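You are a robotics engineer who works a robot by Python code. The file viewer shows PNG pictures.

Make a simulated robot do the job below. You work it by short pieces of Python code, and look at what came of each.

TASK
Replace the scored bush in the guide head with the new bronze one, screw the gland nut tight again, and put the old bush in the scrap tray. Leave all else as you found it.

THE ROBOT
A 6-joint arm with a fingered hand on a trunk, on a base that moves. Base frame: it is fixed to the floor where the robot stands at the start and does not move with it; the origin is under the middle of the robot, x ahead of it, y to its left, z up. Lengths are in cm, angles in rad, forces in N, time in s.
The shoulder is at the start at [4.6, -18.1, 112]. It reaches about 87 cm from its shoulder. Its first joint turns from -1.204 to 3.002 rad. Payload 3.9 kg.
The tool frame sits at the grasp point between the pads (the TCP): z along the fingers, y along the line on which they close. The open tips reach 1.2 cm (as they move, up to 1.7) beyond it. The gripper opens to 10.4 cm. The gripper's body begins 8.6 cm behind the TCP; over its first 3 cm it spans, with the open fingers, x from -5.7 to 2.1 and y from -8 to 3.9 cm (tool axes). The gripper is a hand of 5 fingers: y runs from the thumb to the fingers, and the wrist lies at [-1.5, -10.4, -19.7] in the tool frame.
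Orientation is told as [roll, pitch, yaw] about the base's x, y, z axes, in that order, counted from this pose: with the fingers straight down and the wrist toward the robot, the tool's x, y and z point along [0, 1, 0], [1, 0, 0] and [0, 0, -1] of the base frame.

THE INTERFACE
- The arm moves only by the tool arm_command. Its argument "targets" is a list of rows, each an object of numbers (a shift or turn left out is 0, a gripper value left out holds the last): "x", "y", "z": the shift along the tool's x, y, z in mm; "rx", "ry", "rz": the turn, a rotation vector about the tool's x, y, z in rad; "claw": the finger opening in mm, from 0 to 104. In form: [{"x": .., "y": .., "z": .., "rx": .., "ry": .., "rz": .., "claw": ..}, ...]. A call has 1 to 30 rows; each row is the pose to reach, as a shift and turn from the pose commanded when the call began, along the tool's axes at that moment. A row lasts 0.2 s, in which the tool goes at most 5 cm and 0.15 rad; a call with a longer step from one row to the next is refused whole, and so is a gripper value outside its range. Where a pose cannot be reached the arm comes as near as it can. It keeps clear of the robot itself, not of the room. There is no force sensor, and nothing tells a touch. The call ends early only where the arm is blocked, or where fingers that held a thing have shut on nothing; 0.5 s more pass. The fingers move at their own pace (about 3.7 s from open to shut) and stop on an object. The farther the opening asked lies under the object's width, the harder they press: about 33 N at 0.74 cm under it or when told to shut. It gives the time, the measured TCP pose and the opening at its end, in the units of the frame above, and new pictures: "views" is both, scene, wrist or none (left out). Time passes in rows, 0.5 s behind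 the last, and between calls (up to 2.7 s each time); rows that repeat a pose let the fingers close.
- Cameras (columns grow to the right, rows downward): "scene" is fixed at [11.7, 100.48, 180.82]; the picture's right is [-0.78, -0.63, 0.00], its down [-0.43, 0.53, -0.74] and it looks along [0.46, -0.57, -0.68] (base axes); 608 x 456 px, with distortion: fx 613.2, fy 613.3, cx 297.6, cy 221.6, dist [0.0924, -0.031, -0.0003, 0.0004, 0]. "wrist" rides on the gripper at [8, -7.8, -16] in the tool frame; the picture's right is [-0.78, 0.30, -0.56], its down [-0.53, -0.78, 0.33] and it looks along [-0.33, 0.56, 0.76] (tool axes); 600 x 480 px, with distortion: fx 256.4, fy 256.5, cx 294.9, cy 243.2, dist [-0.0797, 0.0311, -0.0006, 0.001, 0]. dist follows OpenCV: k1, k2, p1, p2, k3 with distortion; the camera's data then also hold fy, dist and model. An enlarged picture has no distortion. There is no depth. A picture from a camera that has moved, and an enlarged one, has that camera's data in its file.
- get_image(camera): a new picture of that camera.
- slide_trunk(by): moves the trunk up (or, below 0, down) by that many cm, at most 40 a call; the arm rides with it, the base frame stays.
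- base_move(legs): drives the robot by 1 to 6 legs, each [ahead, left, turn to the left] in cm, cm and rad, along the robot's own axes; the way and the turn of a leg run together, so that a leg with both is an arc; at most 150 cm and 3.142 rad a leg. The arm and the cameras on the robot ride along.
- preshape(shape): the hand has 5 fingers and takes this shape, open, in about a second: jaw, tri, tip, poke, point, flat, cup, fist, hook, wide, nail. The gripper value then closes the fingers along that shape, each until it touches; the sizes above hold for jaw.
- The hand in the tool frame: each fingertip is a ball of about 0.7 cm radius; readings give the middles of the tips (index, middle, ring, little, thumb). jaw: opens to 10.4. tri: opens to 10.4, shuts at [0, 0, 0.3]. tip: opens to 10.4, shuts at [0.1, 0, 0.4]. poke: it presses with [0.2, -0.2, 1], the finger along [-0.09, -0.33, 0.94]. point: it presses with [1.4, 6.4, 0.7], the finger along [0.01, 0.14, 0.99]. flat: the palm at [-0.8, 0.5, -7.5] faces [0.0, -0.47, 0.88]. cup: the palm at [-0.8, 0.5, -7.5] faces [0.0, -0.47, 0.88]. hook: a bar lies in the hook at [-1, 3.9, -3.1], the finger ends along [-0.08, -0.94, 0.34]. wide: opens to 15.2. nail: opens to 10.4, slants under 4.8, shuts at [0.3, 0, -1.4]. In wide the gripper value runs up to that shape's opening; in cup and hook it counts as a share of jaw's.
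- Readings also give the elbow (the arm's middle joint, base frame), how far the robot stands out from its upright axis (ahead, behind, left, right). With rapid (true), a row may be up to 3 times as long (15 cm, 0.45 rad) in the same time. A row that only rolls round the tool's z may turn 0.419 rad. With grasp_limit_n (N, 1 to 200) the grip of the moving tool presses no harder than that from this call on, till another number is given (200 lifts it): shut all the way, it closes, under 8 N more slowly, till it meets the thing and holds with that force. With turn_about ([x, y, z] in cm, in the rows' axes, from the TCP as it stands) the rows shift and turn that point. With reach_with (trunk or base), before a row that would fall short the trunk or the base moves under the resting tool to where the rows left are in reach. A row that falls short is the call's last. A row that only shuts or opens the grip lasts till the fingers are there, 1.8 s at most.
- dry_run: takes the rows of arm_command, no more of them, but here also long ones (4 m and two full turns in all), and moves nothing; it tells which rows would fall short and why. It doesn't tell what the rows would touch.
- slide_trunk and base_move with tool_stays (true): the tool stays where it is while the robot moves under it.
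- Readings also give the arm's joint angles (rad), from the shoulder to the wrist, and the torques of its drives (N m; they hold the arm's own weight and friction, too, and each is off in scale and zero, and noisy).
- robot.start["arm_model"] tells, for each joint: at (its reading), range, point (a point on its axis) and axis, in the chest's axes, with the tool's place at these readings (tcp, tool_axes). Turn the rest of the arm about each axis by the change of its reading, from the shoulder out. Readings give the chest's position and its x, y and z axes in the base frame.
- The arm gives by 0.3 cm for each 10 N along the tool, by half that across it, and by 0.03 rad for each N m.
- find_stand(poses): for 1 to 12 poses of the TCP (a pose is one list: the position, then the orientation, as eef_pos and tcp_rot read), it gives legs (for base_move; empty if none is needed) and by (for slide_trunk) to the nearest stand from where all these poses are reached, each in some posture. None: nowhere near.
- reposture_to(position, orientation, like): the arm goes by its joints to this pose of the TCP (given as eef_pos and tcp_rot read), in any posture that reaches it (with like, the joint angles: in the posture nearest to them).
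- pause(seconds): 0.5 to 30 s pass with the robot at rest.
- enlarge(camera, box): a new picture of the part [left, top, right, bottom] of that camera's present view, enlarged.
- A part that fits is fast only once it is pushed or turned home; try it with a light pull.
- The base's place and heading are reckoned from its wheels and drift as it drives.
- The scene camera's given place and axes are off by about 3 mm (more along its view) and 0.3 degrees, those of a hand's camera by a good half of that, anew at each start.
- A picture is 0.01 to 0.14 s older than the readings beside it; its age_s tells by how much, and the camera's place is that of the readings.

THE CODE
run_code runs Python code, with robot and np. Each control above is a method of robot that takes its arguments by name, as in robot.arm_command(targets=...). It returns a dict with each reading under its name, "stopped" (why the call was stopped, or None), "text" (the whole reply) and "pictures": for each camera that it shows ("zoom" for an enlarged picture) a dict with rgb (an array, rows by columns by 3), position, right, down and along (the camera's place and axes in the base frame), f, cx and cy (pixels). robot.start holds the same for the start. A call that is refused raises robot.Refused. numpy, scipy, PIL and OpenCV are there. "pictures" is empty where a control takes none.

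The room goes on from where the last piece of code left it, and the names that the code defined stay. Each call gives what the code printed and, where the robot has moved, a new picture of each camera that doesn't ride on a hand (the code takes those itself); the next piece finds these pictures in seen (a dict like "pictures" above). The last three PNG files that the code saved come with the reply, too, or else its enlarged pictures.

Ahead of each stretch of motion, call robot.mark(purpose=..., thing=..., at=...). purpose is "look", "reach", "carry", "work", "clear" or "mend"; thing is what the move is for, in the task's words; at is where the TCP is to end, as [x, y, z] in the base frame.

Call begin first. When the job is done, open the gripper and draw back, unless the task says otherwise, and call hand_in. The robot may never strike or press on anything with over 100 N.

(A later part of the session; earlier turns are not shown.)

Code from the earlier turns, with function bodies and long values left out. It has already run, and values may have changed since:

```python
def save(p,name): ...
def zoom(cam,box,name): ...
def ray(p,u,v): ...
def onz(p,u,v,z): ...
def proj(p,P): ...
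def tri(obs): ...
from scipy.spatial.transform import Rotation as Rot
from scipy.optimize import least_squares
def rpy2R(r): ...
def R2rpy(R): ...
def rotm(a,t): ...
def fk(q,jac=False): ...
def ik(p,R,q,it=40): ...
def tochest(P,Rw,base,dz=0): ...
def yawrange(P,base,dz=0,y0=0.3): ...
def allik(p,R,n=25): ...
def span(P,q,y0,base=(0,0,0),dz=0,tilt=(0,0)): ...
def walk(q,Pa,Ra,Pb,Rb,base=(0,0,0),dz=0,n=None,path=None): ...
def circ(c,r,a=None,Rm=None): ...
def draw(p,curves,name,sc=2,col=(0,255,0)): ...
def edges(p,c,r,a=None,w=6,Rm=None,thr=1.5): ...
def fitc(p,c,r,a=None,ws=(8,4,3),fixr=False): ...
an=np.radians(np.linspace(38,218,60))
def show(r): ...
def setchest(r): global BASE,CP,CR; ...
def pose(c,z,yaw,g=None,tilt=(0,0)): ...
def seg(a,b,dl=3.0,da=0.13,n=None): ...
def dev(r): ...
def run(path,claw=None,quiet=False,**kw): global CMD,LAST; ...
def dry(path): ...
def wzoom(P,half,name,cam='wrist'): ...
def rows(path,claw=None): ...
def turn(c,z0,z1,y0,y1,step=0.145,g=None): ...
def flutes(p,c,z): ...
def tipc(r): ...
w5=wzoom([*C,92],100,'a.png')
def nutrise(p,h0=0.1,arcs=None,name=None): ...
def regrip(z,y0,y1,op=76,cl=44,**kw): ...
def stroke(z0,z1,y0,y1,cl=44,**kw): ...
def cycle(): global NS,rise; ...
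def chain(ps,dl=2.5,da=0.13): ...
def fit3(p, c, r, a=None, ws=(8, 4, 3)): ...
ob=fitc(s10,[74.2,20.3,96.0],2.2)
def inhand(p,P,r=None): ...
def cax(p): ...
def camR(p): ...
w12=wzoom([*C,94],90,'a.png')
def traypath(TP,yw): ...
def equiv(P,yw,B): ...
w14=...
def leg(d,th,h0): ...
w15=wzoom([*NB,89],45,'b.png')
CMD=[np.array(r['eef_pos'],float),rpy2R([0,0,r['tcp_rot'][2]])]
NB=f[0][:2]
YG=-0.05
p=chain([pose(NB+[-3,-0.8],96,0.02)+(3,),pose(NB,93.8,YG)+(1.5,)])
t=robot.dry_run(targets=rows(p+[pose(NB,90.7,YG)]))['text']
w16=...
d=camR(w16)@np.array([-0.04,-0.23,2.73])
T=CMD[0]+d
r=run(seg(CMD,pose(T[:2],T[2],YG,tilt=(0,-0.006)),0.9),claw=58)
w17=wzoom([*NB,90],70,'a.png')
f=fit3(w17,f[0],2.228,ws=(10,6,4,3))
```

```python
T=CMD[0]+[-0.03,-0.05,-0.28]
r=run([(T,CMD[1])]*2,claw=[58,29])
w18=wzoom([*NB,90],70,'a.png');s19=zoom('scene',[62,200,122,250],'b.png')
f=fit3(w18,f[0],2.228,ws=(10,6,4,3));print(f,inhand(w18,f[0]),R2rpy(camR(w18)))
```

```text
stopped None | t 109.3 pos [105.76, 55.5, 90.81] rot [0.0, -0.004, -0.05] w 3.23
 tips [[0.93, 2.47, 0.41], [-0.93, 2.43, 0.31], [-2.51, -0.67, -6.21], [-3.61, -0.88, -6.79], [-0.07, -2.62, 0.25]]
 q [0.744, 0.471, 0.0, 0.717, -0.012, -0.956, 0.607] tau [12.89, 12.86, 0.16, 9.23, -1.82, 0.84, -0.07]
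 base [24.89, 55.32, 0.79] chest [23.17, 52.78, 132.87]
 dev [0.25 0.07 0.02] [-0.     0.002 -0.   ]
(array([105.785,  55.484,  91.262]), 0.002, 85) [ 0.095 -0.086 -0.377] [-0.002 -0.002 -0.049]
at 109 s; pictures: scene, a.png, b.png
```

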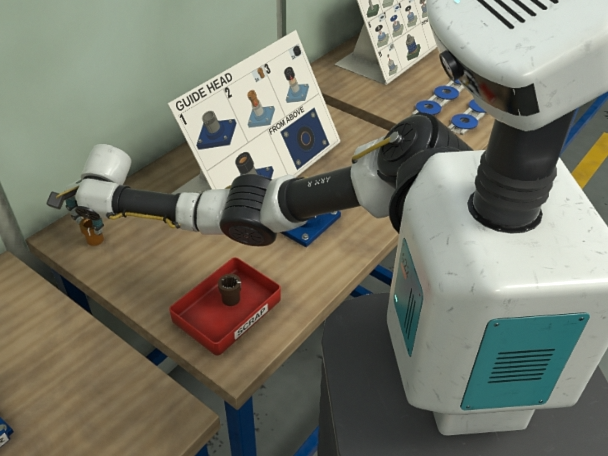

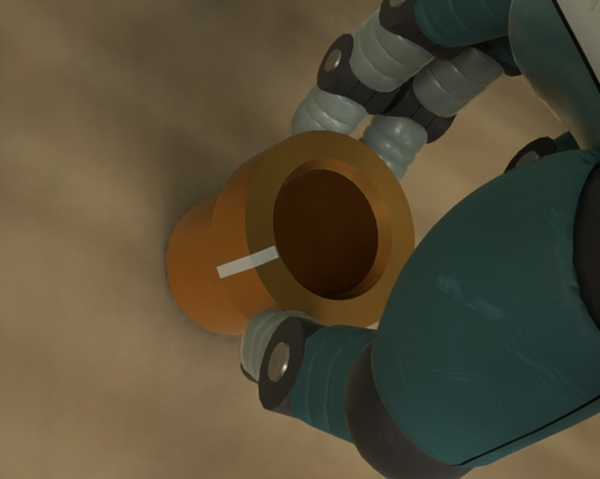

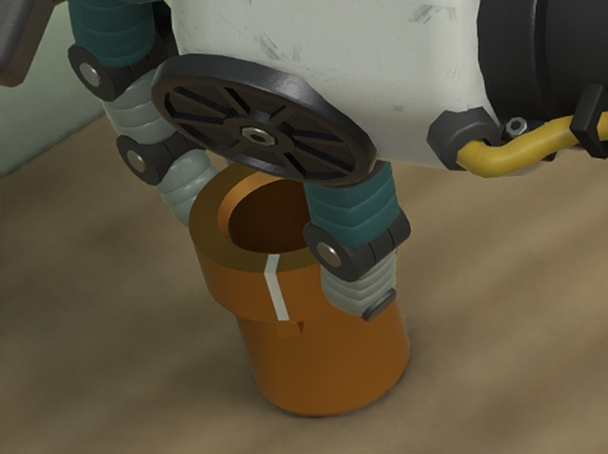

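```python
robot.mark(purpose='carry',thing='new bronze bush',at=[73.8,21.3,94.7])
p=chain([pose(CMD[0][:2],92.3,YG)+(0.75,),pose(CMD[0][:2]+[-2,-0.6],95.5,0)+(2,),pose([90,50],99.5,0.35)+(3,)])
r=run(p,claw=29)
w19=wzoom([90,50,98.5],70,'a.png');f=fit3(w19,np.array(r['eef_pos'])+[0,0,0.4],2.228,ws=(14,8,4,3));ih=inhand(w19,f[0]);print(f,ih)
if np.linalg.norm(ih-[0.1,-0.1,-0.35])<0.4:
    b=r['robot x, y, heading']
    r=robot.base_move(legs=[leg([22.3-b[0],55.2-b[1]],-0.79,b[2])],tool_stays=True);show(r)
    W=robot.get_image(camera='wrist')['pictures']['wrist'];save(W,'b.png')
```

```text
stopped None | t 112.7 pos [90.24, 49.86, 99.48] rot [0.007, 0.008, 0.353] w 3.31
 tips [[0.93, 2.47, 0.41], [-0.83, 2.53, 0.45], [-2.46, -0.42, -6.56], [-3.68, -0.49, -6.96], [-0.05, -2.71, 0.28]]
 q [-0.222, 1.192, 0.0, 1.93, 0.641, -1.052, 0.923] tau [5.77, 22.54, 0.49, 3.13, -2.1, 1.11, -0.04]
 base [24.89, 55.33, 0.79] chest [23.1, 52.76, 132.87]
 dev [ 0.24 -0.14 -0.02] [0.004 0.01  0.003]
(array([90.143, 50.12 , 99.768]), 0.006, 98) [ 0.075 -0.062 -0.221]
stopped None | t 119.2 pos [90.3, 51.18, 99.34] rot [0.005, 0.003, 0.364] w 3.37
 tips [[0.83, 2.41, 0.42], [-0.97, 2.51, 0.44], [-2.46, -0.42, -6.56], [-3.68, -0.49, -6.96], [-0.11, -2.61, 0.28]]
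 q [0.904, -0.271, 0.0, 0.906, -0.052, -1.189, -0.187] tau [15.82, -5.05, 0.15, 11.74, -1.27, 1.35, 0.0]
 base [22.07, 55.0, 0.013] chest [19.51, 54.76, 132.81]
at 119 s; pictures: scene, a.png, b.png
```

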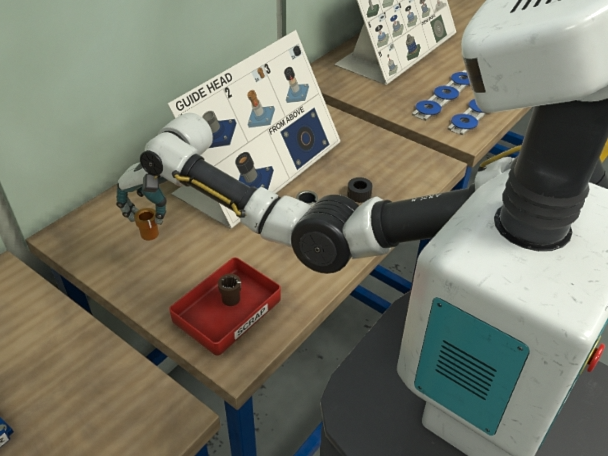

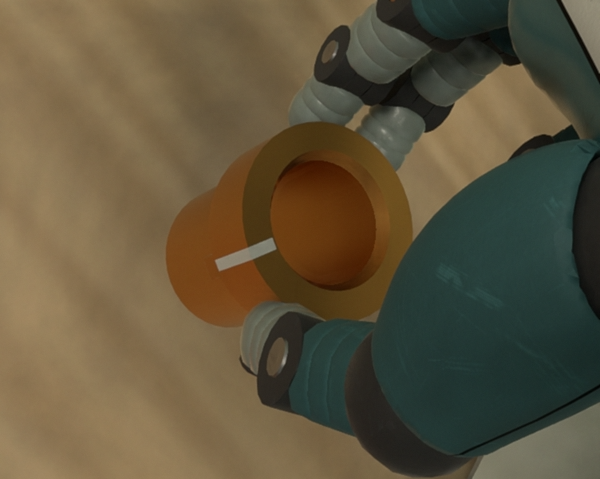

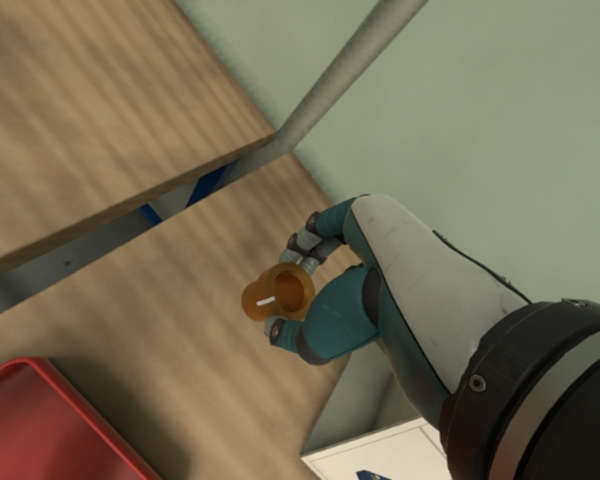

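```python
setchest(r);CMD=[np.array(r['eef_pos'],float),rpy2R([0,0,r['tcp_rot'][2]])]
w20=wzoom(CMD[0]-[0,0,1],70,'a.png');f=fit3(w20,np.array(r['eef_pos'])+[0,0,0.25],2.228,ws=(14,8,4,3));ih=inhand(w20,f[0]);print(f,ih)
C=np.array([73.8,21.5])
if ih[2]<0:
    p=chain([pose([81,39],100.2,0.55)+(3,),pose(C+[0.8,2.5],100.2,0.73)+(3,),pose(C,99.5,0.75)+(1.3,)])
    r=run(p,claw=29)
    w21=wzoom([*C,95],70,'a.png');s21=zoom('scene',[278,158,338,214],'b.png')
```

```text
(array([90.407, 51.064, 99.737]), 0.006, 96) [-0.045 -0.015 -0.177]
stopped None | t 123.3 pos [73.8, 21.38, 99.57] rot [0.003, 0.001, 0.747] w 3.36
 tips [[0.74, 2.45, 0.39], [-0.97, 2.31, 0.43], [-2.46, -0.42, -6.56], [-3.68, -0.49, -6.96], [0.0, -2.51, 0.29]]
 q [0.422, 0.59, 0.0, 1.676, 1.0, -1.546, -0.569] tau [10.77, 13.35, 0.25, 8.47, -0.4, 1.21, -0.03]
 base [22.07, 55.0, 0.013] chest [19.33, 54.34, 132.86]
 dev [ 0.   -0.12  0.07] [ 0.002  0.003 -0.003]
at 123 s; pictures: scene, a.png, b.png
```

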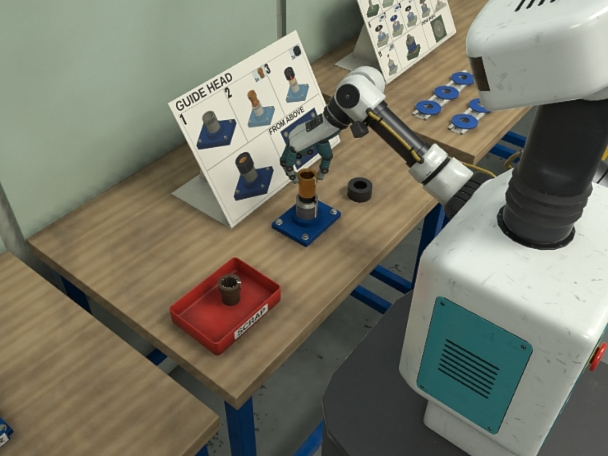

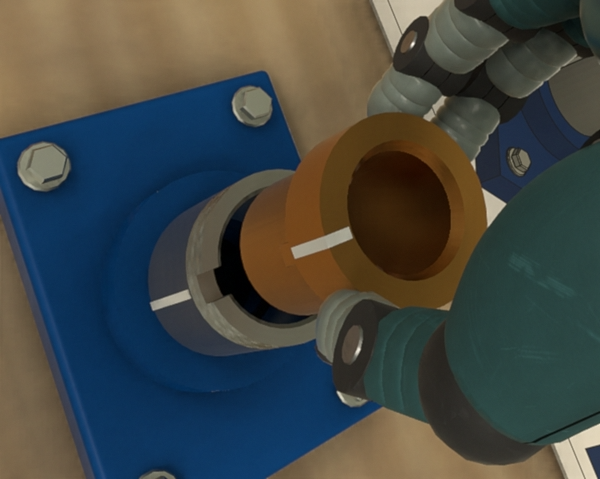

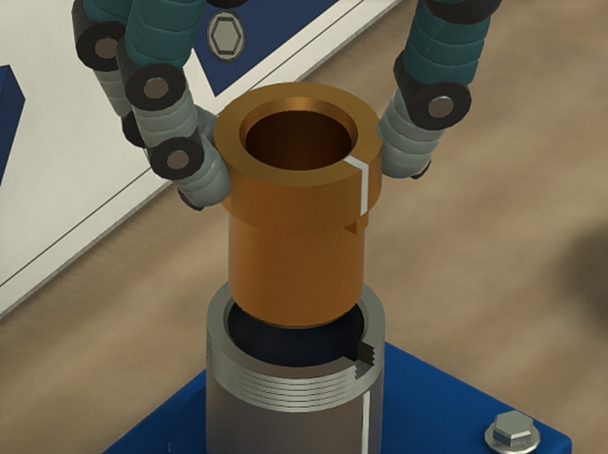

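```python
K=1.012;HS=np.array([74.212,20.315,94.42])
def shifted(s,H):
    q=dict(s);o=np.array(s['position']);q['position']=o+H-(o+K*(HS-o));return q
def tiltR(t): return Rot.from_rotvec([t[0],t[1],0]).as_matrix()
def cdist(p,E,c,r,Rm):
    U=proj(p,circ(c,r,np.linspace(0,2*np.pi,721),Rm));D=np.linalg.norm(E[:,None]-U[None,:-1],axis=2);i=D.argmin(1)
    T=U[i+1]-U[i];T/=np.linalg.norm(T,axis=1)[:,None];d=E-U[i];return d[:,0]*T[:,1]-d[:,1]*T[:,0]
def fit5(items,x0,ws=(8,4,2.5),fix=None):
    x=np.array(x0,float)
    for w in ws:
        Rm=tiltR(x[3:]);Es=[edges(p,x[:3]+Rm@[0,0,dz],rr,np.radians(np.linspace(a0,a1,int((a1-a0)/3))),w,Rm) for p,dz,rr,a0,a1 in items]
        def f(x):
            Rm=tiltR(x[3:]);o=np.concatenate([cdist(it[0],E,x[:3]+Rm@[0,0,it[1]],it[2],Rm) for it,E in zip(items,Es) if len(E)])
            return o if fix is None else np.r_[o,fix(x)]
        s=least_squares(f,x,loss='soft_l1',f_scale=0.4,x_scale=[1,1,1,.2,.2]);x=s.x
    Rm=tiltR(x[3:])
    return x,[(len(E),round(float(np.median(cdist(it[0],E,x[:3]+Rm@[0,0,it[1]],it[2],Rm))),2)) for it,E in zip(items,Es) if len(E)]
def curves(items,x,p): return [circ(x[:3]+tiltR(x[3:])@[0,0,dz],rr,np.radians(np.linspace(a0,a1,int((a1-a0)/3))),tiltR(x[3:])) for q,dz,rr,a0,a1 in items if q is p]
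# housing in the earlier wrist picture, as a reference
ah=np.radians(np.linspace(80,165,30));ah=np.r_[ah,np.radians(np.linspace(197,265,25))]
print('ref',fitc(w12,[73.72,21.33,93.5],2.426,ah,ws=(6,3),fixr=True))
c0=onz(w21,200,268,93.5)+[2.42,-0.3,0]
H=fitc(w21,c0,2.426,ah,ws=(7,4,3),fixr=True);print(H,fitc(w21,H[0],2.426,ah,ws=(3,2)),fitc(w21,H[0],1.978,ah,ws=(3,2),fixr=True));H=H[0]
print('bolts',[onz(w21,*uv,88.1) for uv in((45,166),(254,104))],[onz(w12,*uv,88.1) for uv in((79,166),(253,110))])
S=shifted(s21,H)
def bitems(w,S): return [(w,0,2.228,-30,270),(w,0,1.565,0,360),(S,0,2.228,0,360),(S,0,1.565,0,360),(w,-5.05,1.8,110,245),(S,-5.05,1.8,45,85),(S,-5.05,1.8,170,210)]
it=bitems(w21,S);f=fit3(w21,onz(w21,403,211,99.75),2.228)
x,res=fit5(it,[*f[0],0,0]);print(x,res,'bottom',x[:3]+tiltR(x[3:])@[0,0,-5.2],'H',H)
draw(w21,curves(it,x,w21)+[circ(H,2.426,ah),circ(H,1.978,ah)],'a.png');draw(S,curves(it,x,S)+[circ(H,2.426)],'b.png')
for p,uv in ((w21,(327,241)),(S,(364,166))):
    m=onz(p,*uv,x[2])-x[:3];print(np.degrees(np.arctan2(m[1],m[0]))%360)
for uv in ((199,275),(206,303)):
    m=onz(w21,*uv,H[2])-H;print(np.degrees(np.arctan2(m[1],m[0]))%360)
```

```text
ref (array([73.687, 21.291, 93.5  ]), 2.426, 0.007644697604188844, 44)
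(array([73.622, 21.422, 93.5  ]), 2.426, 0.026277001814463574, 19) (array([73.716, 21.423, 93.5  ]), np.float64(2.5016597050336427), 0.013273795669739519, 16) (array([73.718, 21.37 , 93.5  ]), 1.978, 0.004748621567218558, 21)
bolts [array([69.911, 26.417, 88.1  ]), array([77.365, 26.486, 88.1  ])] [array([69.811, 26.487, 88.1  ]), array([77.294, 26.512, 88.1  ])]
[73.864 21.28  99.721  0.008  0.025] [(56, -0.26), (73, -0.06), (63, 0.07), (49, 0.09), (45, 0.12), (13, -0.36), (5, -1.67)] bottom [73.736 21.324 94.523] H [73.622 21.422 93.5  ]
179.32932440725057
180.21638896656935
175.73039955794582
193.00428416420928
at 123 s; pictures: a.png, b.png
```

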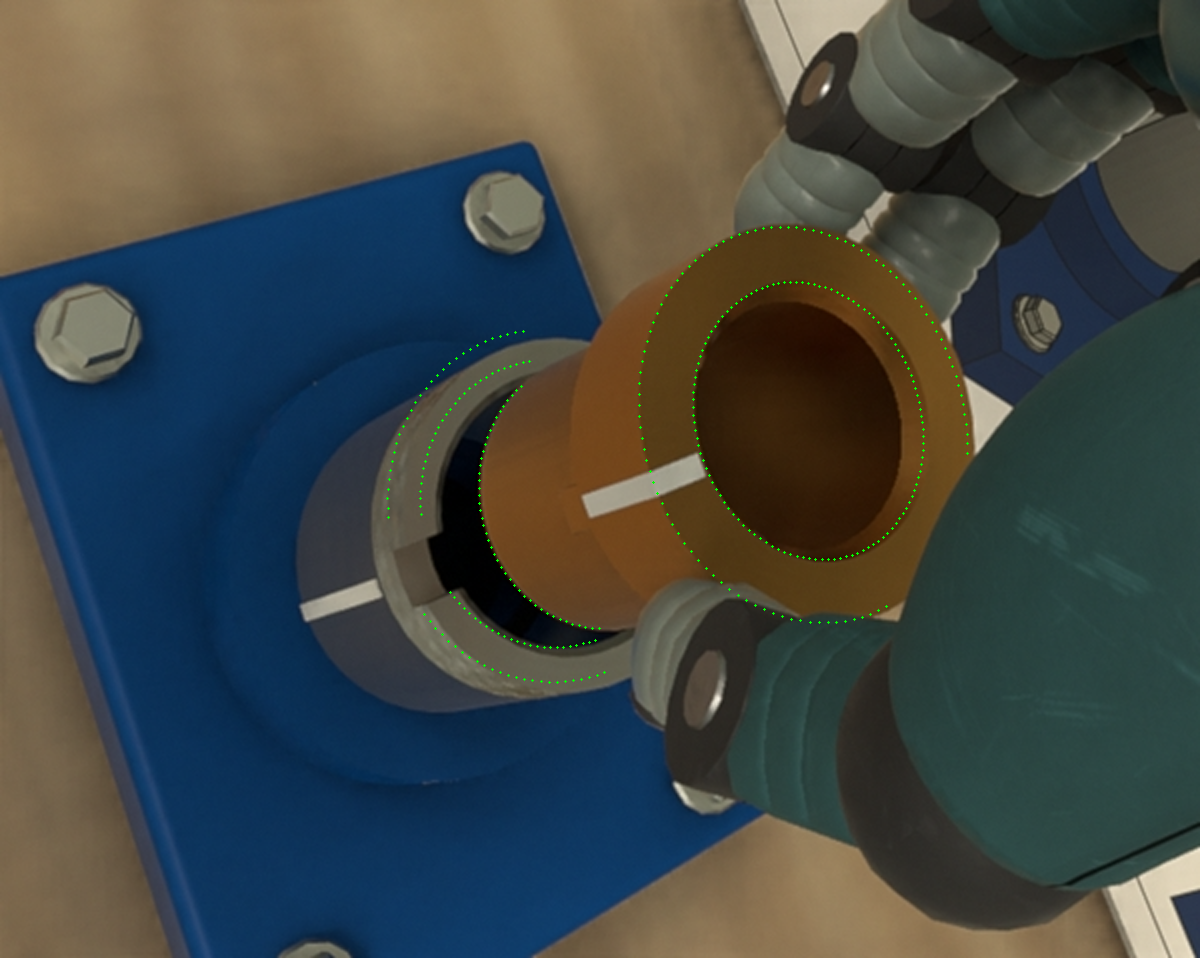

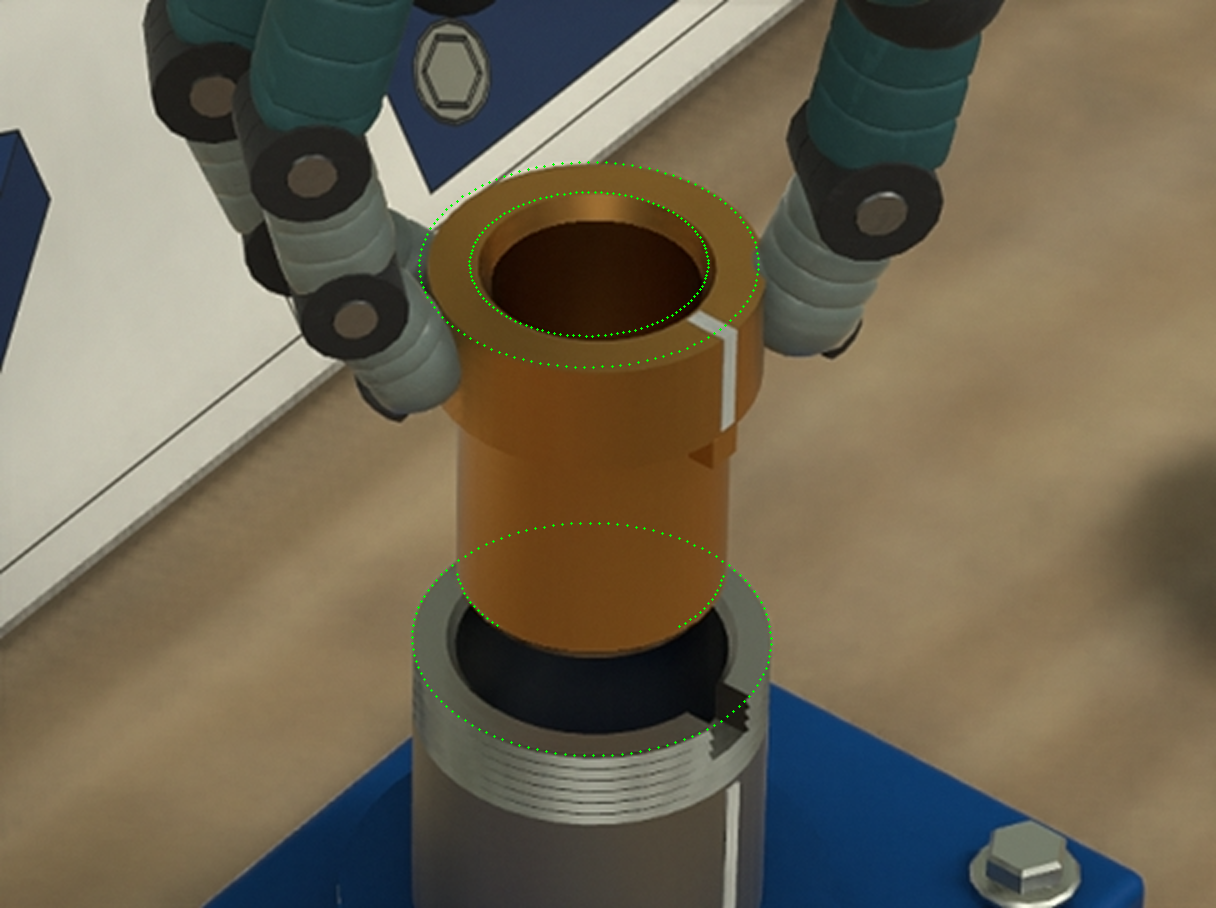

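```python
H=fitc(w21,[73.77,21.24,93.5],2.426,ah,ws=(3,2),fixr=True);print(H);H=H[0]
S=shifted(s21,H);it=bitems(w21,S)
x,res=fit5(it,x);print(x,res,'bottom',x[:3]+tiltR(x[3:])@[0,0,-5.2],'H',H)
draw(w21,curves(it,x,w21)+[circ(H,2.426,ah),circ(H,1.978,ah)],'a.png');draw(S,curves(it,x,S)+[circ(H,2.426)],'b.png')
for p,uv in ((w21,(327,241)),(S,(364,166))):
    m=onz(p,*uv,x[2]+0.04)-x[:3];print(np.degrees(np.arctan2(m[1],m[0]))%360)
for uv in ((209,270),(216,300)):
    m=onz(w21,*uv,H[2])-H;print(np.degrees(np.arctan2(m[1],m[0]))%360)
```

```text
(array([73.759, 21.231, 93.5  ]), 2.426, 0.012630922529674127, 41)
[73.754 21.276 99.919  0.01   0.015] [(84, -0.18), (117, -0.31), (109, 0.01), (115, 0.01), (45, -0.26), (13, -0.72), (13, -0.25)] bottom [73.678 21.33  94.72 ] H [73.759 21.231 93.5  ]
179.01894086163847
178.91958121921058
169.9744172293447
189.9783780367978
at 123 s; pictures: a.png, b.png
```

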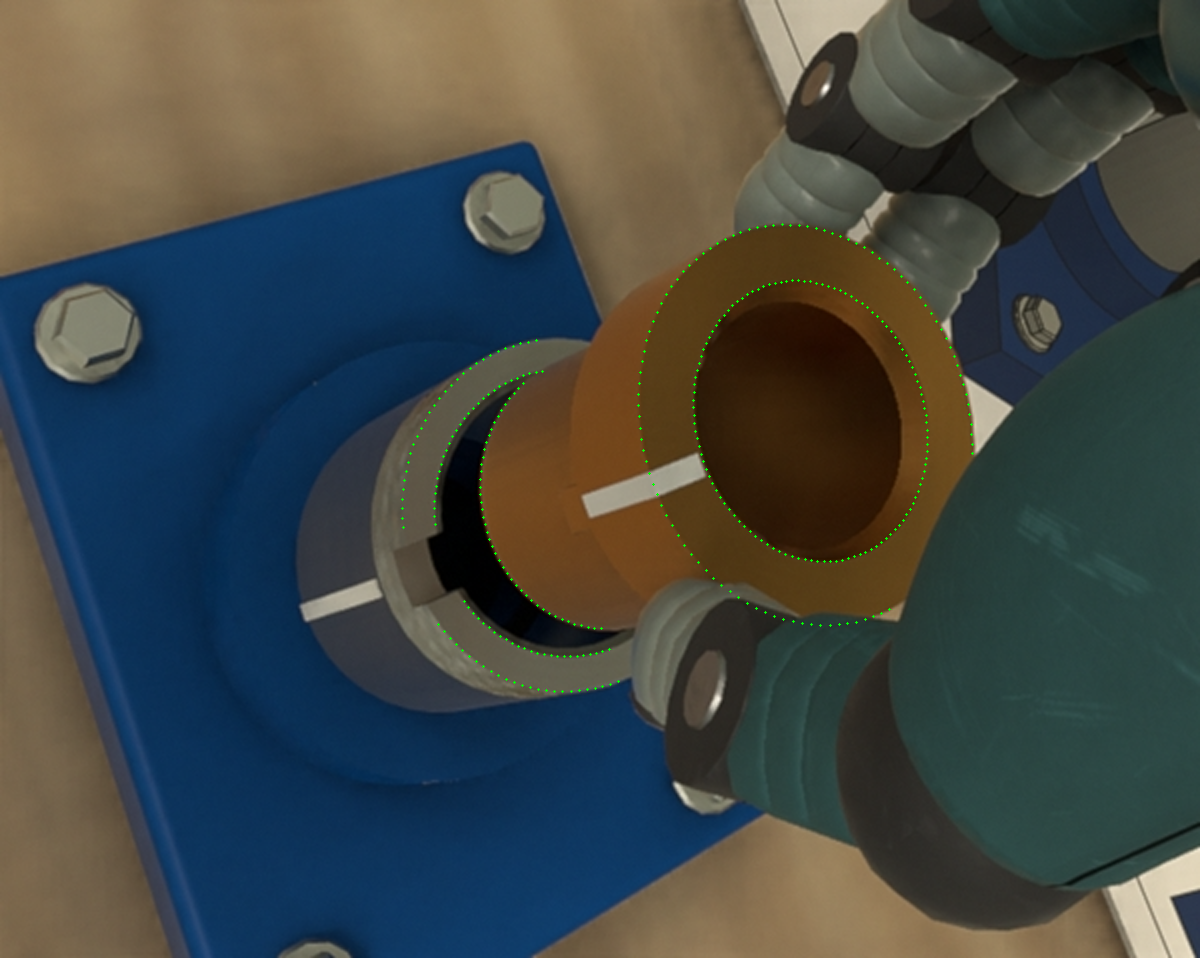

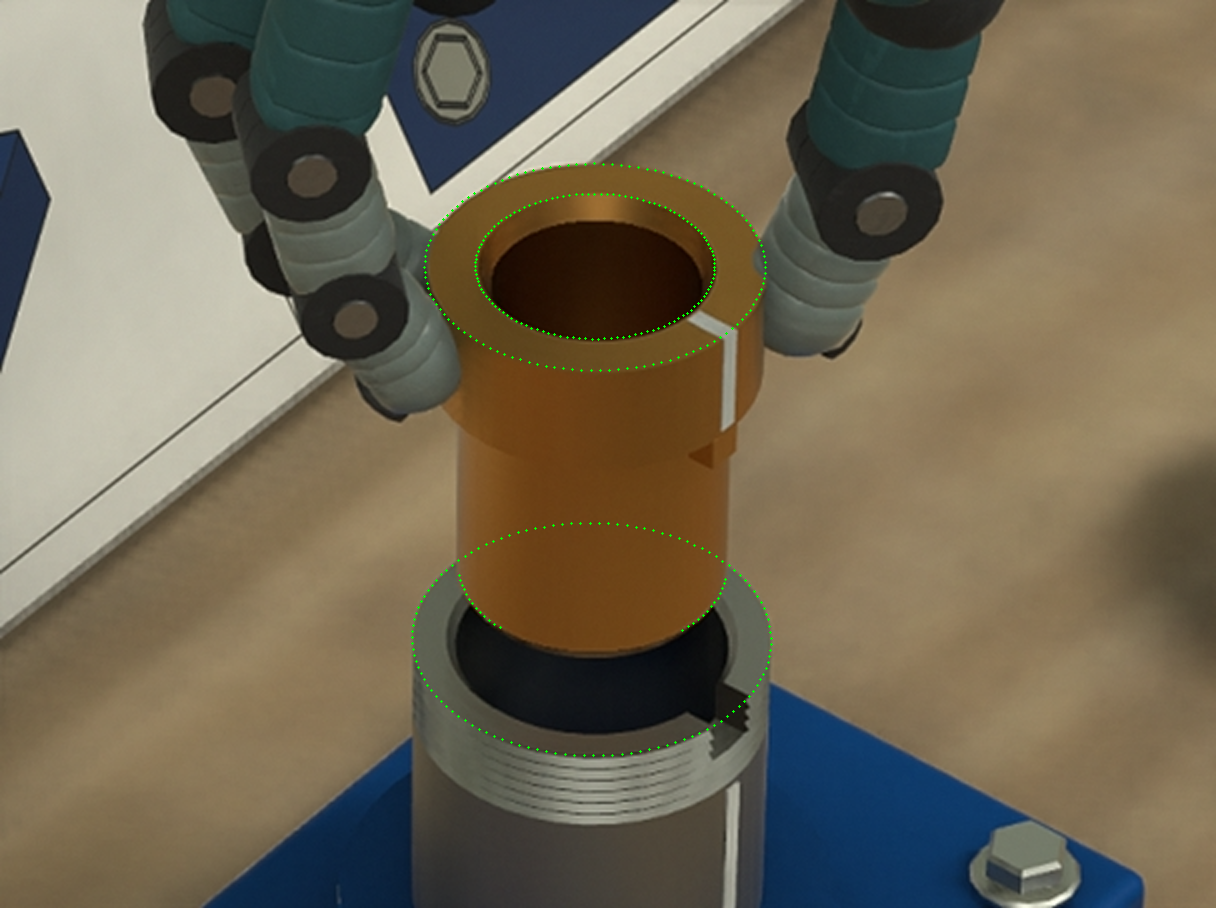

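```python
CI=C+[0.02,-0.06];YI=0.765;TI=(-0.007,-0.01)
r=run([pose(CI,z,YI,tilt=TI) for z in (99.1,98.7,98.4,98.15,97.9,97.6,97.2,96.8)],claw=29)
w22=wzoom([*C,94],70,'a.png');s22=zoom('scene',[278,158,338,214],'b.png')
S=shifted(s22,H);it=bitems(w22,S)[:4];x2,res=fit5(it,[*H[:2],97.2,0,0]);print(x2,res,inhand(w22,x2[:3]))
```

```text
stopped None | t 125.3 pos [73.76, 21.6, 96.77] rot [-0.003, 0.002, 0.763] w 3.36
 tips [[0.79, 2.35, 0.38], [-0.97, 2.31, 0.43], [-2.46, -0.42, -6.56], [-3.68, -0.49, -6.96], [0.0, -2.51, 0.29]]
 q [0.398, 0.557, 0.0, 1.634, 0.97, -1.508, -0.635] tau [10.78, 12.2, 0.15, 9.44, 0.31, 1.43, 0.07]
 base [22.07, 54.99, 0.013] chest [19.3, 54.3, 132.86]
 dev [-0.06  0.16 -0.03] [ 0.003  0.009 -0.002]
[73.75  21.335 97.029 -0.039 -0.029] [(21, 0.19), (24, -0.16), (110, 0.01), (118, 0.02)] [-0.261 -0.248 -0.123]
at 125 s; pictures: scene, a.png, b.png
```

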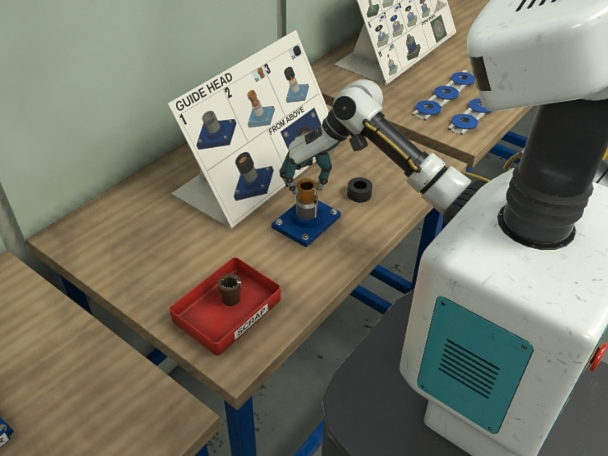

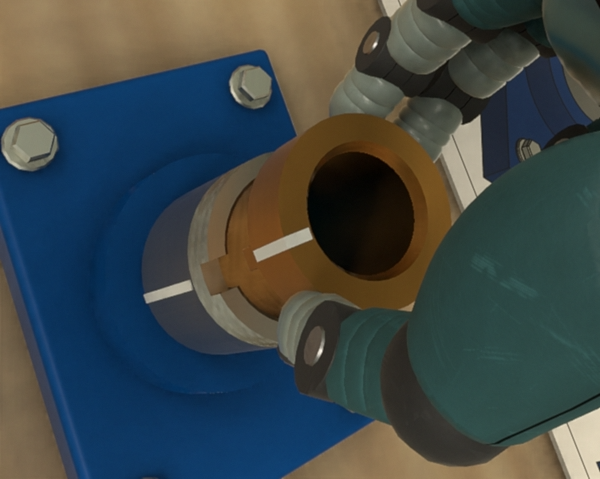

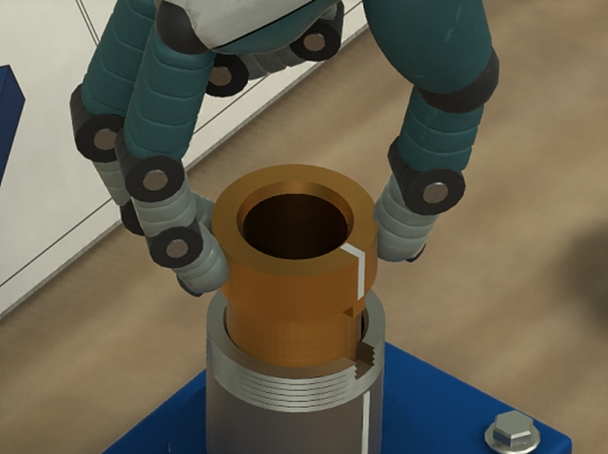

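```python
m=onz(S,361,252,x2[2]+0.03)-x2[:3];print(np.degrees(np.arctan2(m[1],m[0]))%360)
CI=CI+[0.03,-0.12];YI=0.772;TI=(-0.003,-0.006)
r=run([pose(CI,z,YI,tilt=TI) for z in (96.3,95.85,95.5,95.25,95.0,94.8,94.6)],claw=29)
w23=wzoom([*C,93],70,'a.png');s23=zoom('scene',[284,176,332,226],'b.png')
print(fitc(s23,[74.21,20.31,96],2.2),ob)
```

```text
180.23204743709576
stopped None | t 127.0 pos [73.73, 21.46, 94.76] rot [-0.001, 0.001, 0.775] w 3.36
 tips [[0.79, 2.35, 0.38], [-0.97, 2.31, 0.43], [-2.46, -0.42, -6.56], [-3.68, -0.49, -6.96], [-0.02, -2.62, 0.25]]
 q [0.387, 0.539, 0.0, 1.583, 0.962, -1.473, -0.688] tau [9.68, 11.67, 0.26, 6.91, -0.49, 0.95, -0.2]
 base [22.07, 55.0, 0.013] chest [19.28, 54.49, 132.85]
 dev [-0.12  0.14  0.16] [0.002 0.006 0.003]
(array([74.193, 20.376, 96.   ]), np.float64(2.2012977844030326), 0.007413307856769968, 110) (array([74.211, 20.316, 96.   ]), np.float64(2.201482475073465), 0.0075561927800040785, 115)
at 127 s; pictures: scene, a.png, b.png
```

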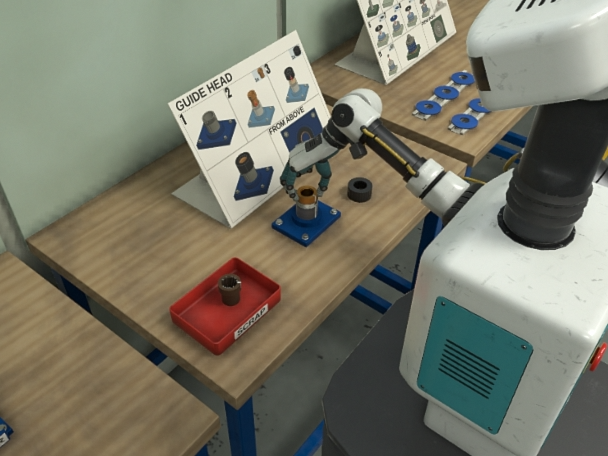

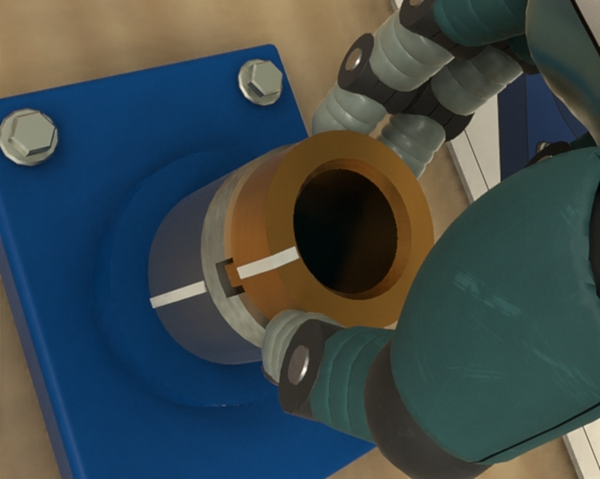

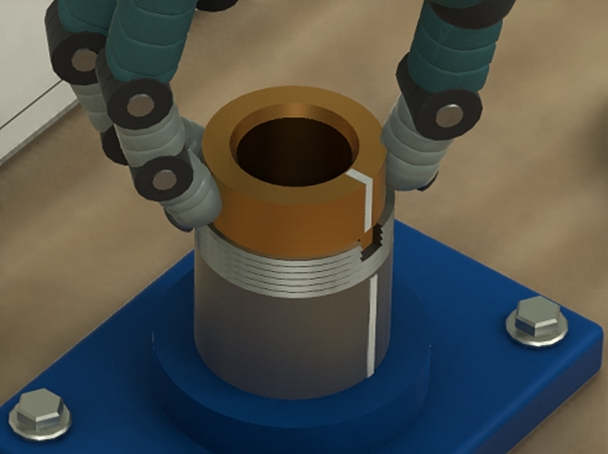

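```python
robot.mark(purpose='clear',thing='new bronze bush',at=[73.8,21.3,98])
r=run([pose(CI,94.6,YI,tilt=TI),pose(CI,96,YI),pose(CI+[0,-0.3],98,YI)],claw=[62,70,76],quiet=True)
NP=np.array([70.08,5.8]);YN=0.8
robot.mark(purpose='reach',thing='gland nut',at=[70.08,5.8,87.9])
p=chain([pose(C+[-1.8,-7.5],98.8,YN),pose(NP+[0.5,2],95.5,YN),pose(NP,91.3,YN)+(2.2,)],dl=3)
t=robot.dry_run(targets=rows(p+[pose(NP,87.9,YN)]))['text'];print(len(p),t[:150])
if t.startswith('every'):
    r=run(p,claw=78)
    w24=wzoom([*NP,88],80,'a.png');s24=zoom('scene',[284,176,332,226],'b.png')
    print(fitc(s24,[74.21,20.31,96],2.2))
    f=fit3(w24,[*NP,89],1.65,ws=(14,8,4,3));print(f,inhand(w24,f[0]))
```

```text
9 every row is in reach
fingertips at the last pose, as now bent (base frame): [[72.5, 9.7, 87.5], [73.8, 8.5, 87.5], [71.3, 3.6, 93.5], [72.0, 2.8, 94.
stopped None | t 131.2 pos [70.0, 5.91, 91.54] rot [0.007, 0.001, 0.802] w 7.65
 tips [[0.87, 4.61, 0.42], [-0.93, 4.57, 0.42], [-2.5, -0.72, -5.56], [-3.6, -0.73, -6.27], [0.03, -4.73, 0.34]]
 q [0.445, 0.799, 0.0, 1.141, 1.285, -1.401, -1.105] tau [9.19, 18.05, 0.25, 7.32, -0.31, 0.46, -0.01]
 base [22.07, 55.0, 0.013] chest [19.3, 54.38, 132.69]
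 dev [-0.08  0.11  0.24] [0.004 0.006 0.002]
(array([74.194, 20.372, 96.   ]), np.float64(2.2021747886546126), 0.007595699681758994, 117)
(array([70.025,  5.843, 88.935]), 0.008, 115) [-0.048 -0.009  2.635]
at 131 s; pictures: scene, a.png, b.png
```

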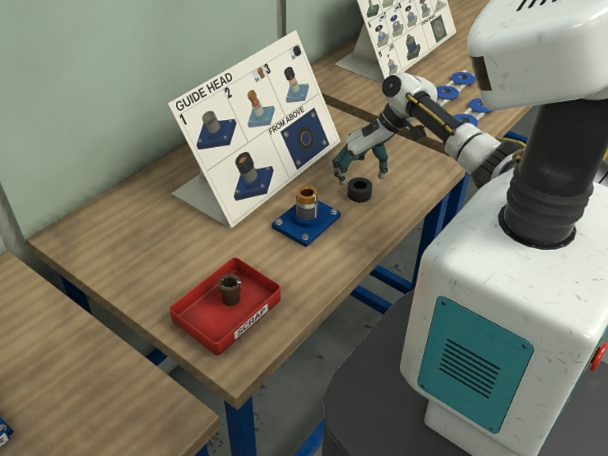

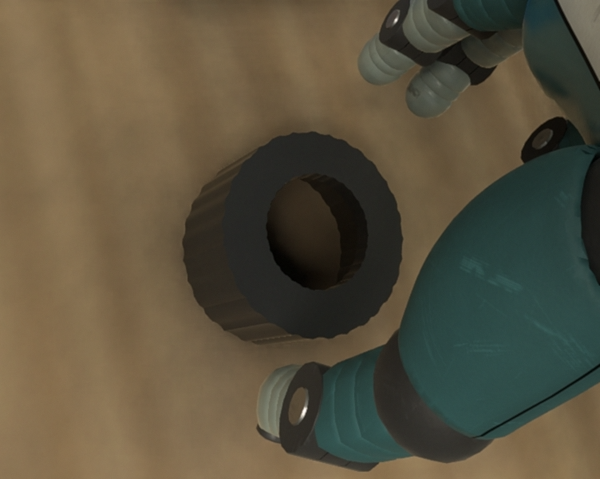

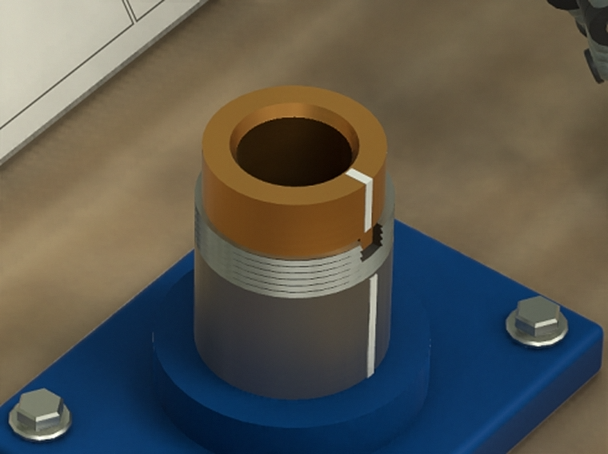

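```python
p=seg(CMD,pose(NP+[0.04,-0.03],87.75,YN),1.2)
r=run(p+[p[-1]],claw=[76]*len(p)+[44])
w25=wzoom([*NP,88],80,'c.png');f=fit3(w25,[*NP,89],1.65,ws=(14,8,4,3));ih=inhand(w25,f[0]);print(f,ih)
C=np.array([73.8,21.2])
if np.linalg.norm(ih-[0,0,-1.05])<0.45:
    robot.mark(purpose='carry',thing='gland nut',at=[73.8,21.2,95.3])
    p=chain([pose(NP,89.2,YN)+(0.8,),pose(NP+[0.1,0.4],93,0.9),pose(NP+[0.7,3],97,1.05),pose(C+[-1.7,-7],99.2,1.25),pose(C+[-0.3,-1.2],99.1,1.42),pose(C,98.2,1.5)+(0.9,)])
    t=robot.dry_run(targets=rows(p+[pose(C,95,1.65)]))['text'];print(len(p),t[:150])
    if t.startswith('every'):
        r=run(p,claw=44)
        w26=wzoom([*C,94],85,'a.png');s26=zoom('scene',[278,158,338,214],'b.png')
```

```text
stopped None | t 133.6 pos [69.99, 5.83, 87.85] rot [0.007, 0.002, 0.803] w 4.41
 tips [[0.91, 3.23, 0.44], [-0.83, 3.23, 0.47], [-2.43, -0.73, -6.17], [-3.59, -0.83, -6.75], [0.04, -3.16, 0.32]]
 q [0.475, 0.745, 0.0, 1.018, 1.241, -1.363, -1.203] tau [9.53, 17.77, 0.27, 7.46, -0.01, 0.66, -0.06]
 base [22.07, 55.0, 0.013] chest [19.29, 54.4, 132.69]
 dev [-0.13  0.06  0.1 ] [0.003 0.006 0.003]
(array([70.096,  5.89 , 89.007]), 0.009, 96) [-0.063  0.04  -1.061]
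14 every row is in reach
fingertips at the last pose, as now bent (base frame): [[72.6, 24.4, 94.6], [74.3, 24.6, 94.6], [76.2, 20.7, 101.2], [77.4, 20.7
stopped None | t 137.0 pos [73.68, 21.34, 98.17] rot [0.007, -0.007, 1.501] w 4.75
 tips [[0.91, 3.23, 0.44], [-0.9, 3.31, 0.38], [-2.48, -0.39, -6.57], [-3.63, -0.53, -7.14], [0.12, -3.34, 0.23]]
 q [0.717, 0.487, 0.0, 1.218, 1.094, -1.939, -1.389] tau [13.11, 11.25, -0.07, 8.47, 0.29, 0.33, -0.03]
 base [22.07, 55.0, 0.013] chest [19.43, 54.49, 132.82]
 dev [-0.12  0.14 -0.03] [0.007 0.006 0.001]
at 137 s; pictures: scene, c.png, a.png, b.png
```

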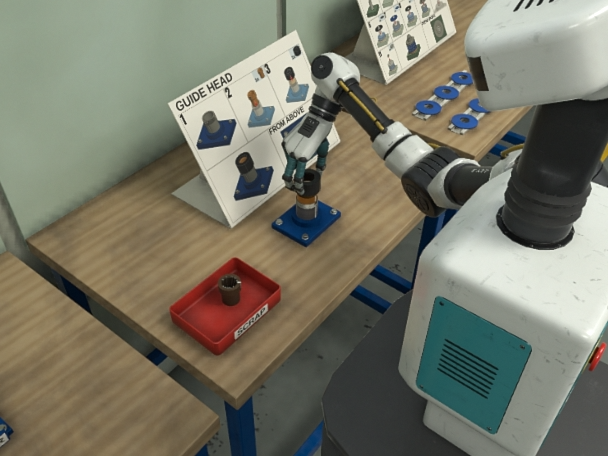

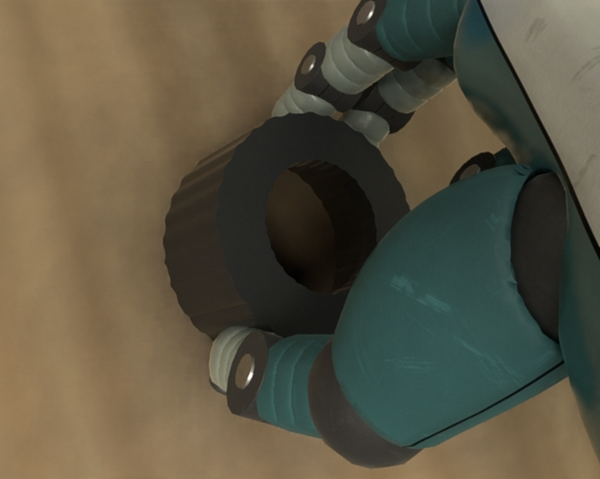

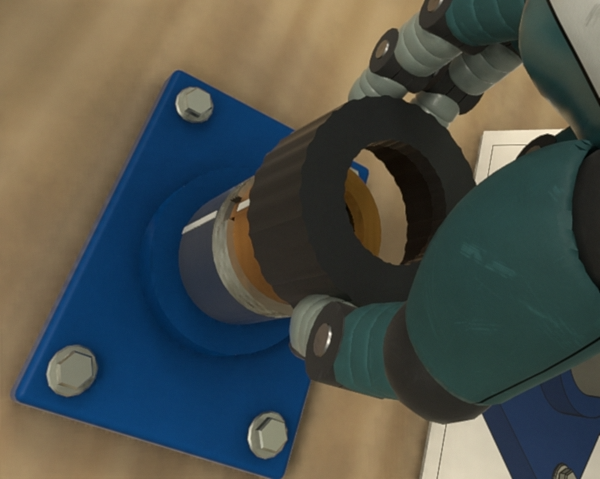

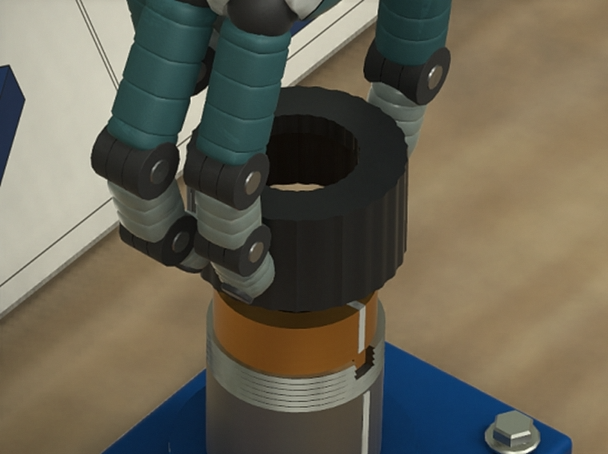

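```python
Pb=np.array([onz(w26,u,v,88.0) for u,v in [(196,103),(73,371),(269,435)]]);Pr=np.array([onz(w5,u,v,88.0) for u,v in [(252,113),(101,324),(264,429)]]);print(Pb-Pr,(Pb[0]+Pb[2])/2)
H2=np.r_[np.array([73.81,21.16])+(Pb-Pr).mean(0)[:2],93.5];print(H2)
a2=np.radians(np.linspace(197,300,35))
hh=fitc(w26,H2,2.426,a2,ws=(3,2),fixr=True);print(hh)
H2=(H2+hh[0])/2;S=shifted(s26,H2)
def nitems(w,S): return [(w,0,1.65,0,360),(w,0,2.92,60,290),(w,-3.04,2.92,150,275),(S,0,2.92,115,320),(S,0,1.65,105,330),(S,-3.04,2.92,110,210)]
it=nitems(w26,S);f=fit3(w26,onz(w26,394,204,99.1),1.65);print(f,inhand(w26,f[0]))
x,res=fit5(it,[*f[0],0,0]);print(x,res,'bottom',x[:3]+tiltR(x[3:])@[0,0,-3.04],'H',H2)
draw(w26,curves(it,x,w26)+[circ(H2,2.426,a2),circ(H2-[0,0,4.52],2.426,a2),circ(H2+[0,0,1.58],2.228,np.radians(np.linspace(0,90,30)))],'a.png');draw(S,curves(it,x,S)+[circ(H2,2.426,an)],'b.png')
```

```text
[[-0.077  0.161  0.   ]
 [-0.084  0.08   0.   ]
 [-0.006  0.148  0.   ]] [73.657 21.191 88.   ]
[73.754 21.29  93.5  ]
(array([73.722, 21.225, 93.5  ]), 2.426, 0.004101356846412552, 28)
(array([73.798, 21.239, 99.245]), 0.016, 86) [-0.145 -0.054 -0.999]
[73.79  21.258 99.224  0.01   0.021] [(87, -0.05), (64, 0.44), (37, 0.03), (60, -0.18), (68, -0.22), (31, -0.19)] bottom [73.725 21.289 96.185] H [73.738 21.257 93.5  ]
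at 137 s; pictures: a.png, b.png
```

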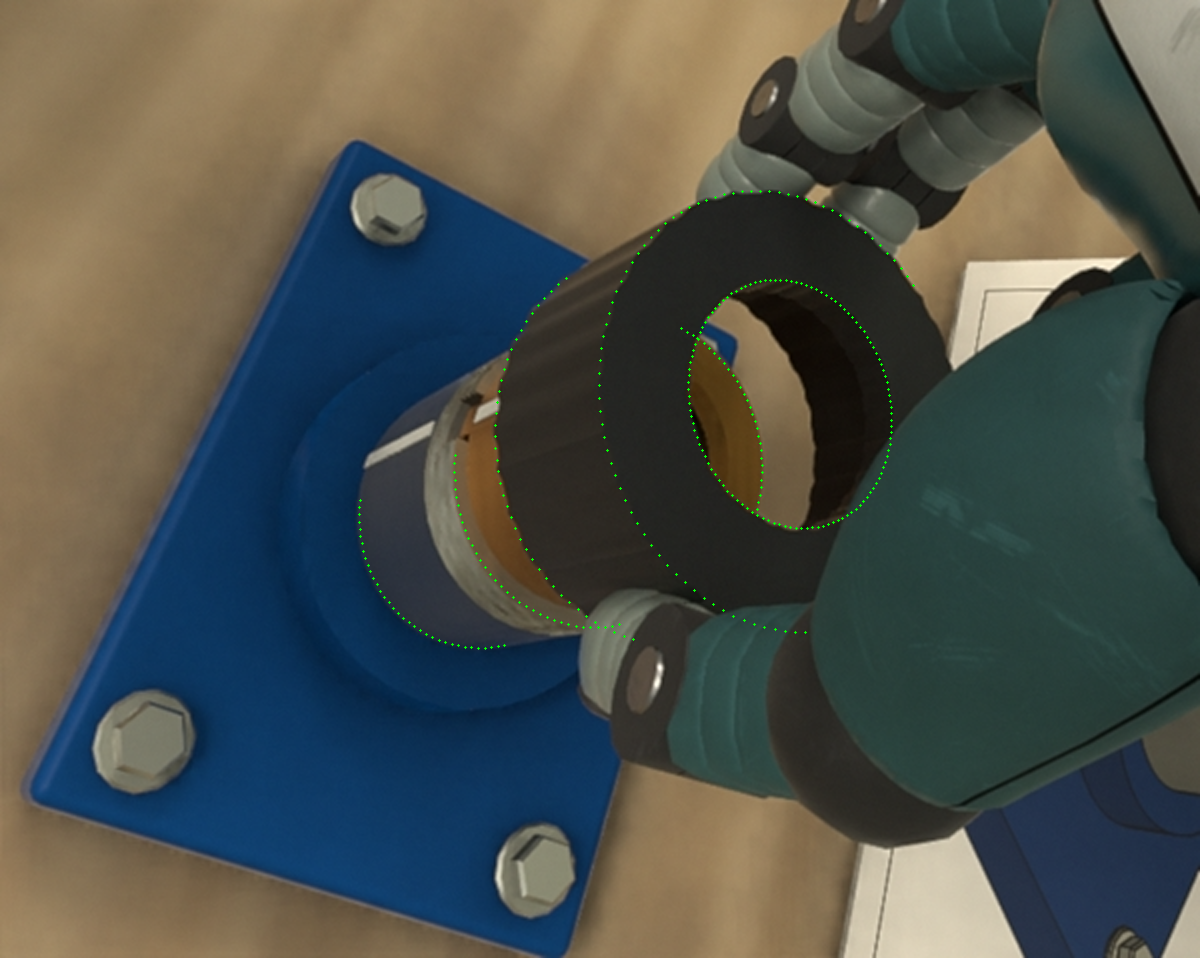

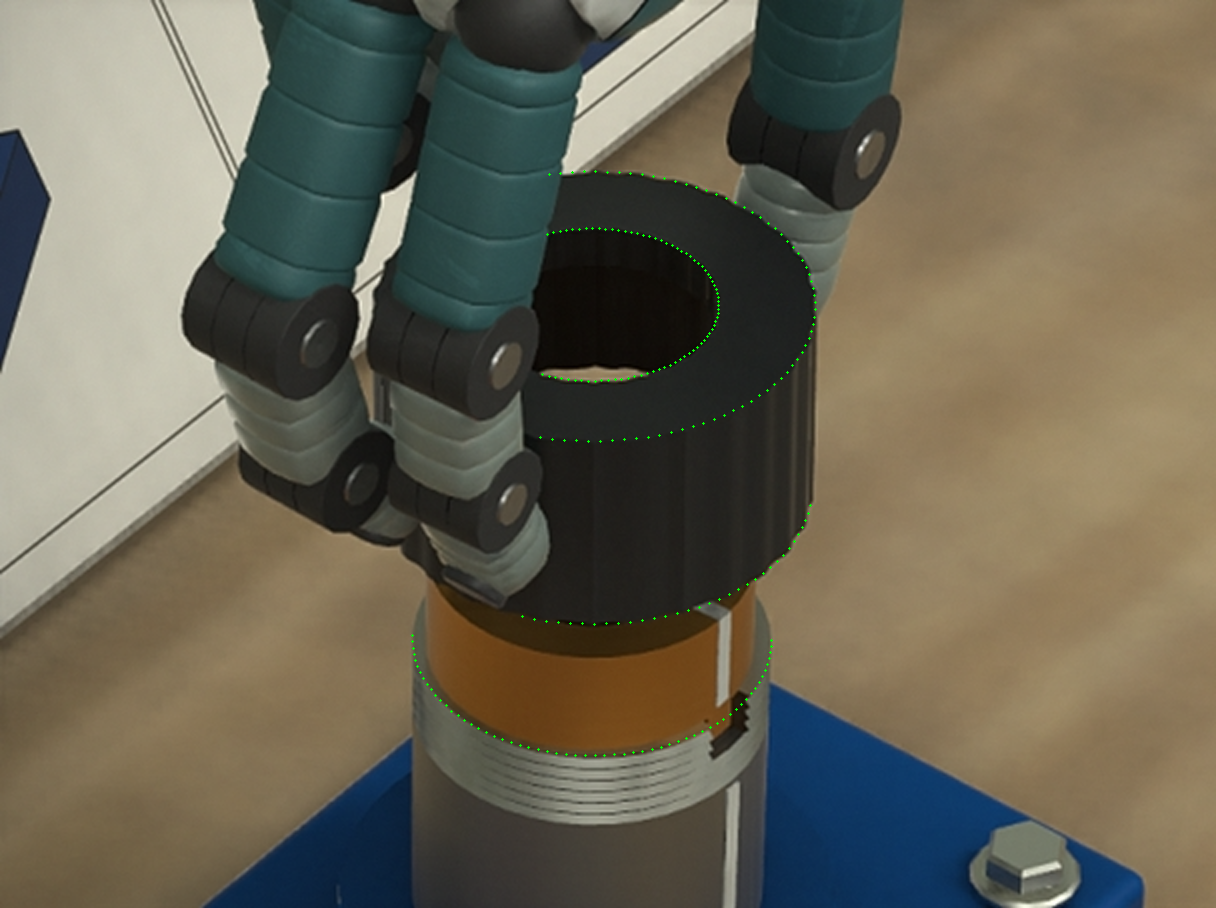

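```python
CN=C+[-0.01,-0.02];TN=(-0.007,-0.013)
r=run([pose(CN,z,1.5,tilt=TN) for z in (97.7,97.2,96.8,96.4,96.0,95.7,95.5,95.3,95.12)],claw=44)
w27=wzoom([*C,93],85,'a.png');s27=zoom('scene',[284,176,332,226],'b.png');print(nutrise(s27,0.62))
f=fit3(w27,[*H2[:2],96.35],1.65);print(f,inhand(w27,f[0]))
```

```text
stopped None | t 139.1 pos [73.73, 21.2, 95.21] rot [-0.003, 0.002, 1.501] w 4.73
 tips [[0.91, 3.23, 0.44], [-0.9, 3.31, 0.38], [-2.48, -0.39, -6.57], [-3.63, -0.53, -7.14], [0.1, -3.23, 0.32]]
 q [0.698, 0.466, 0.0, 1.161, 1.047, -1.883, -1.459] tau [13.29, 10.26, 0.26, 8.34, -0.37, 0.82, -0.21]
 base [22.07, 55.0, 0.013] chest [19.23, 54.49, 132.78]
 dev [-0.06  0.02  0.09] [0.005 0.01  0.001]
[np.float64(0.608), np.float64(0.607), np.float64(0.6)]
(array([73.67 , 21.416, 96.362]), 0.009, 100) [-0.072 -0.002 -0.994]
at 139 s; pictures: scene, a.png, b.png
```

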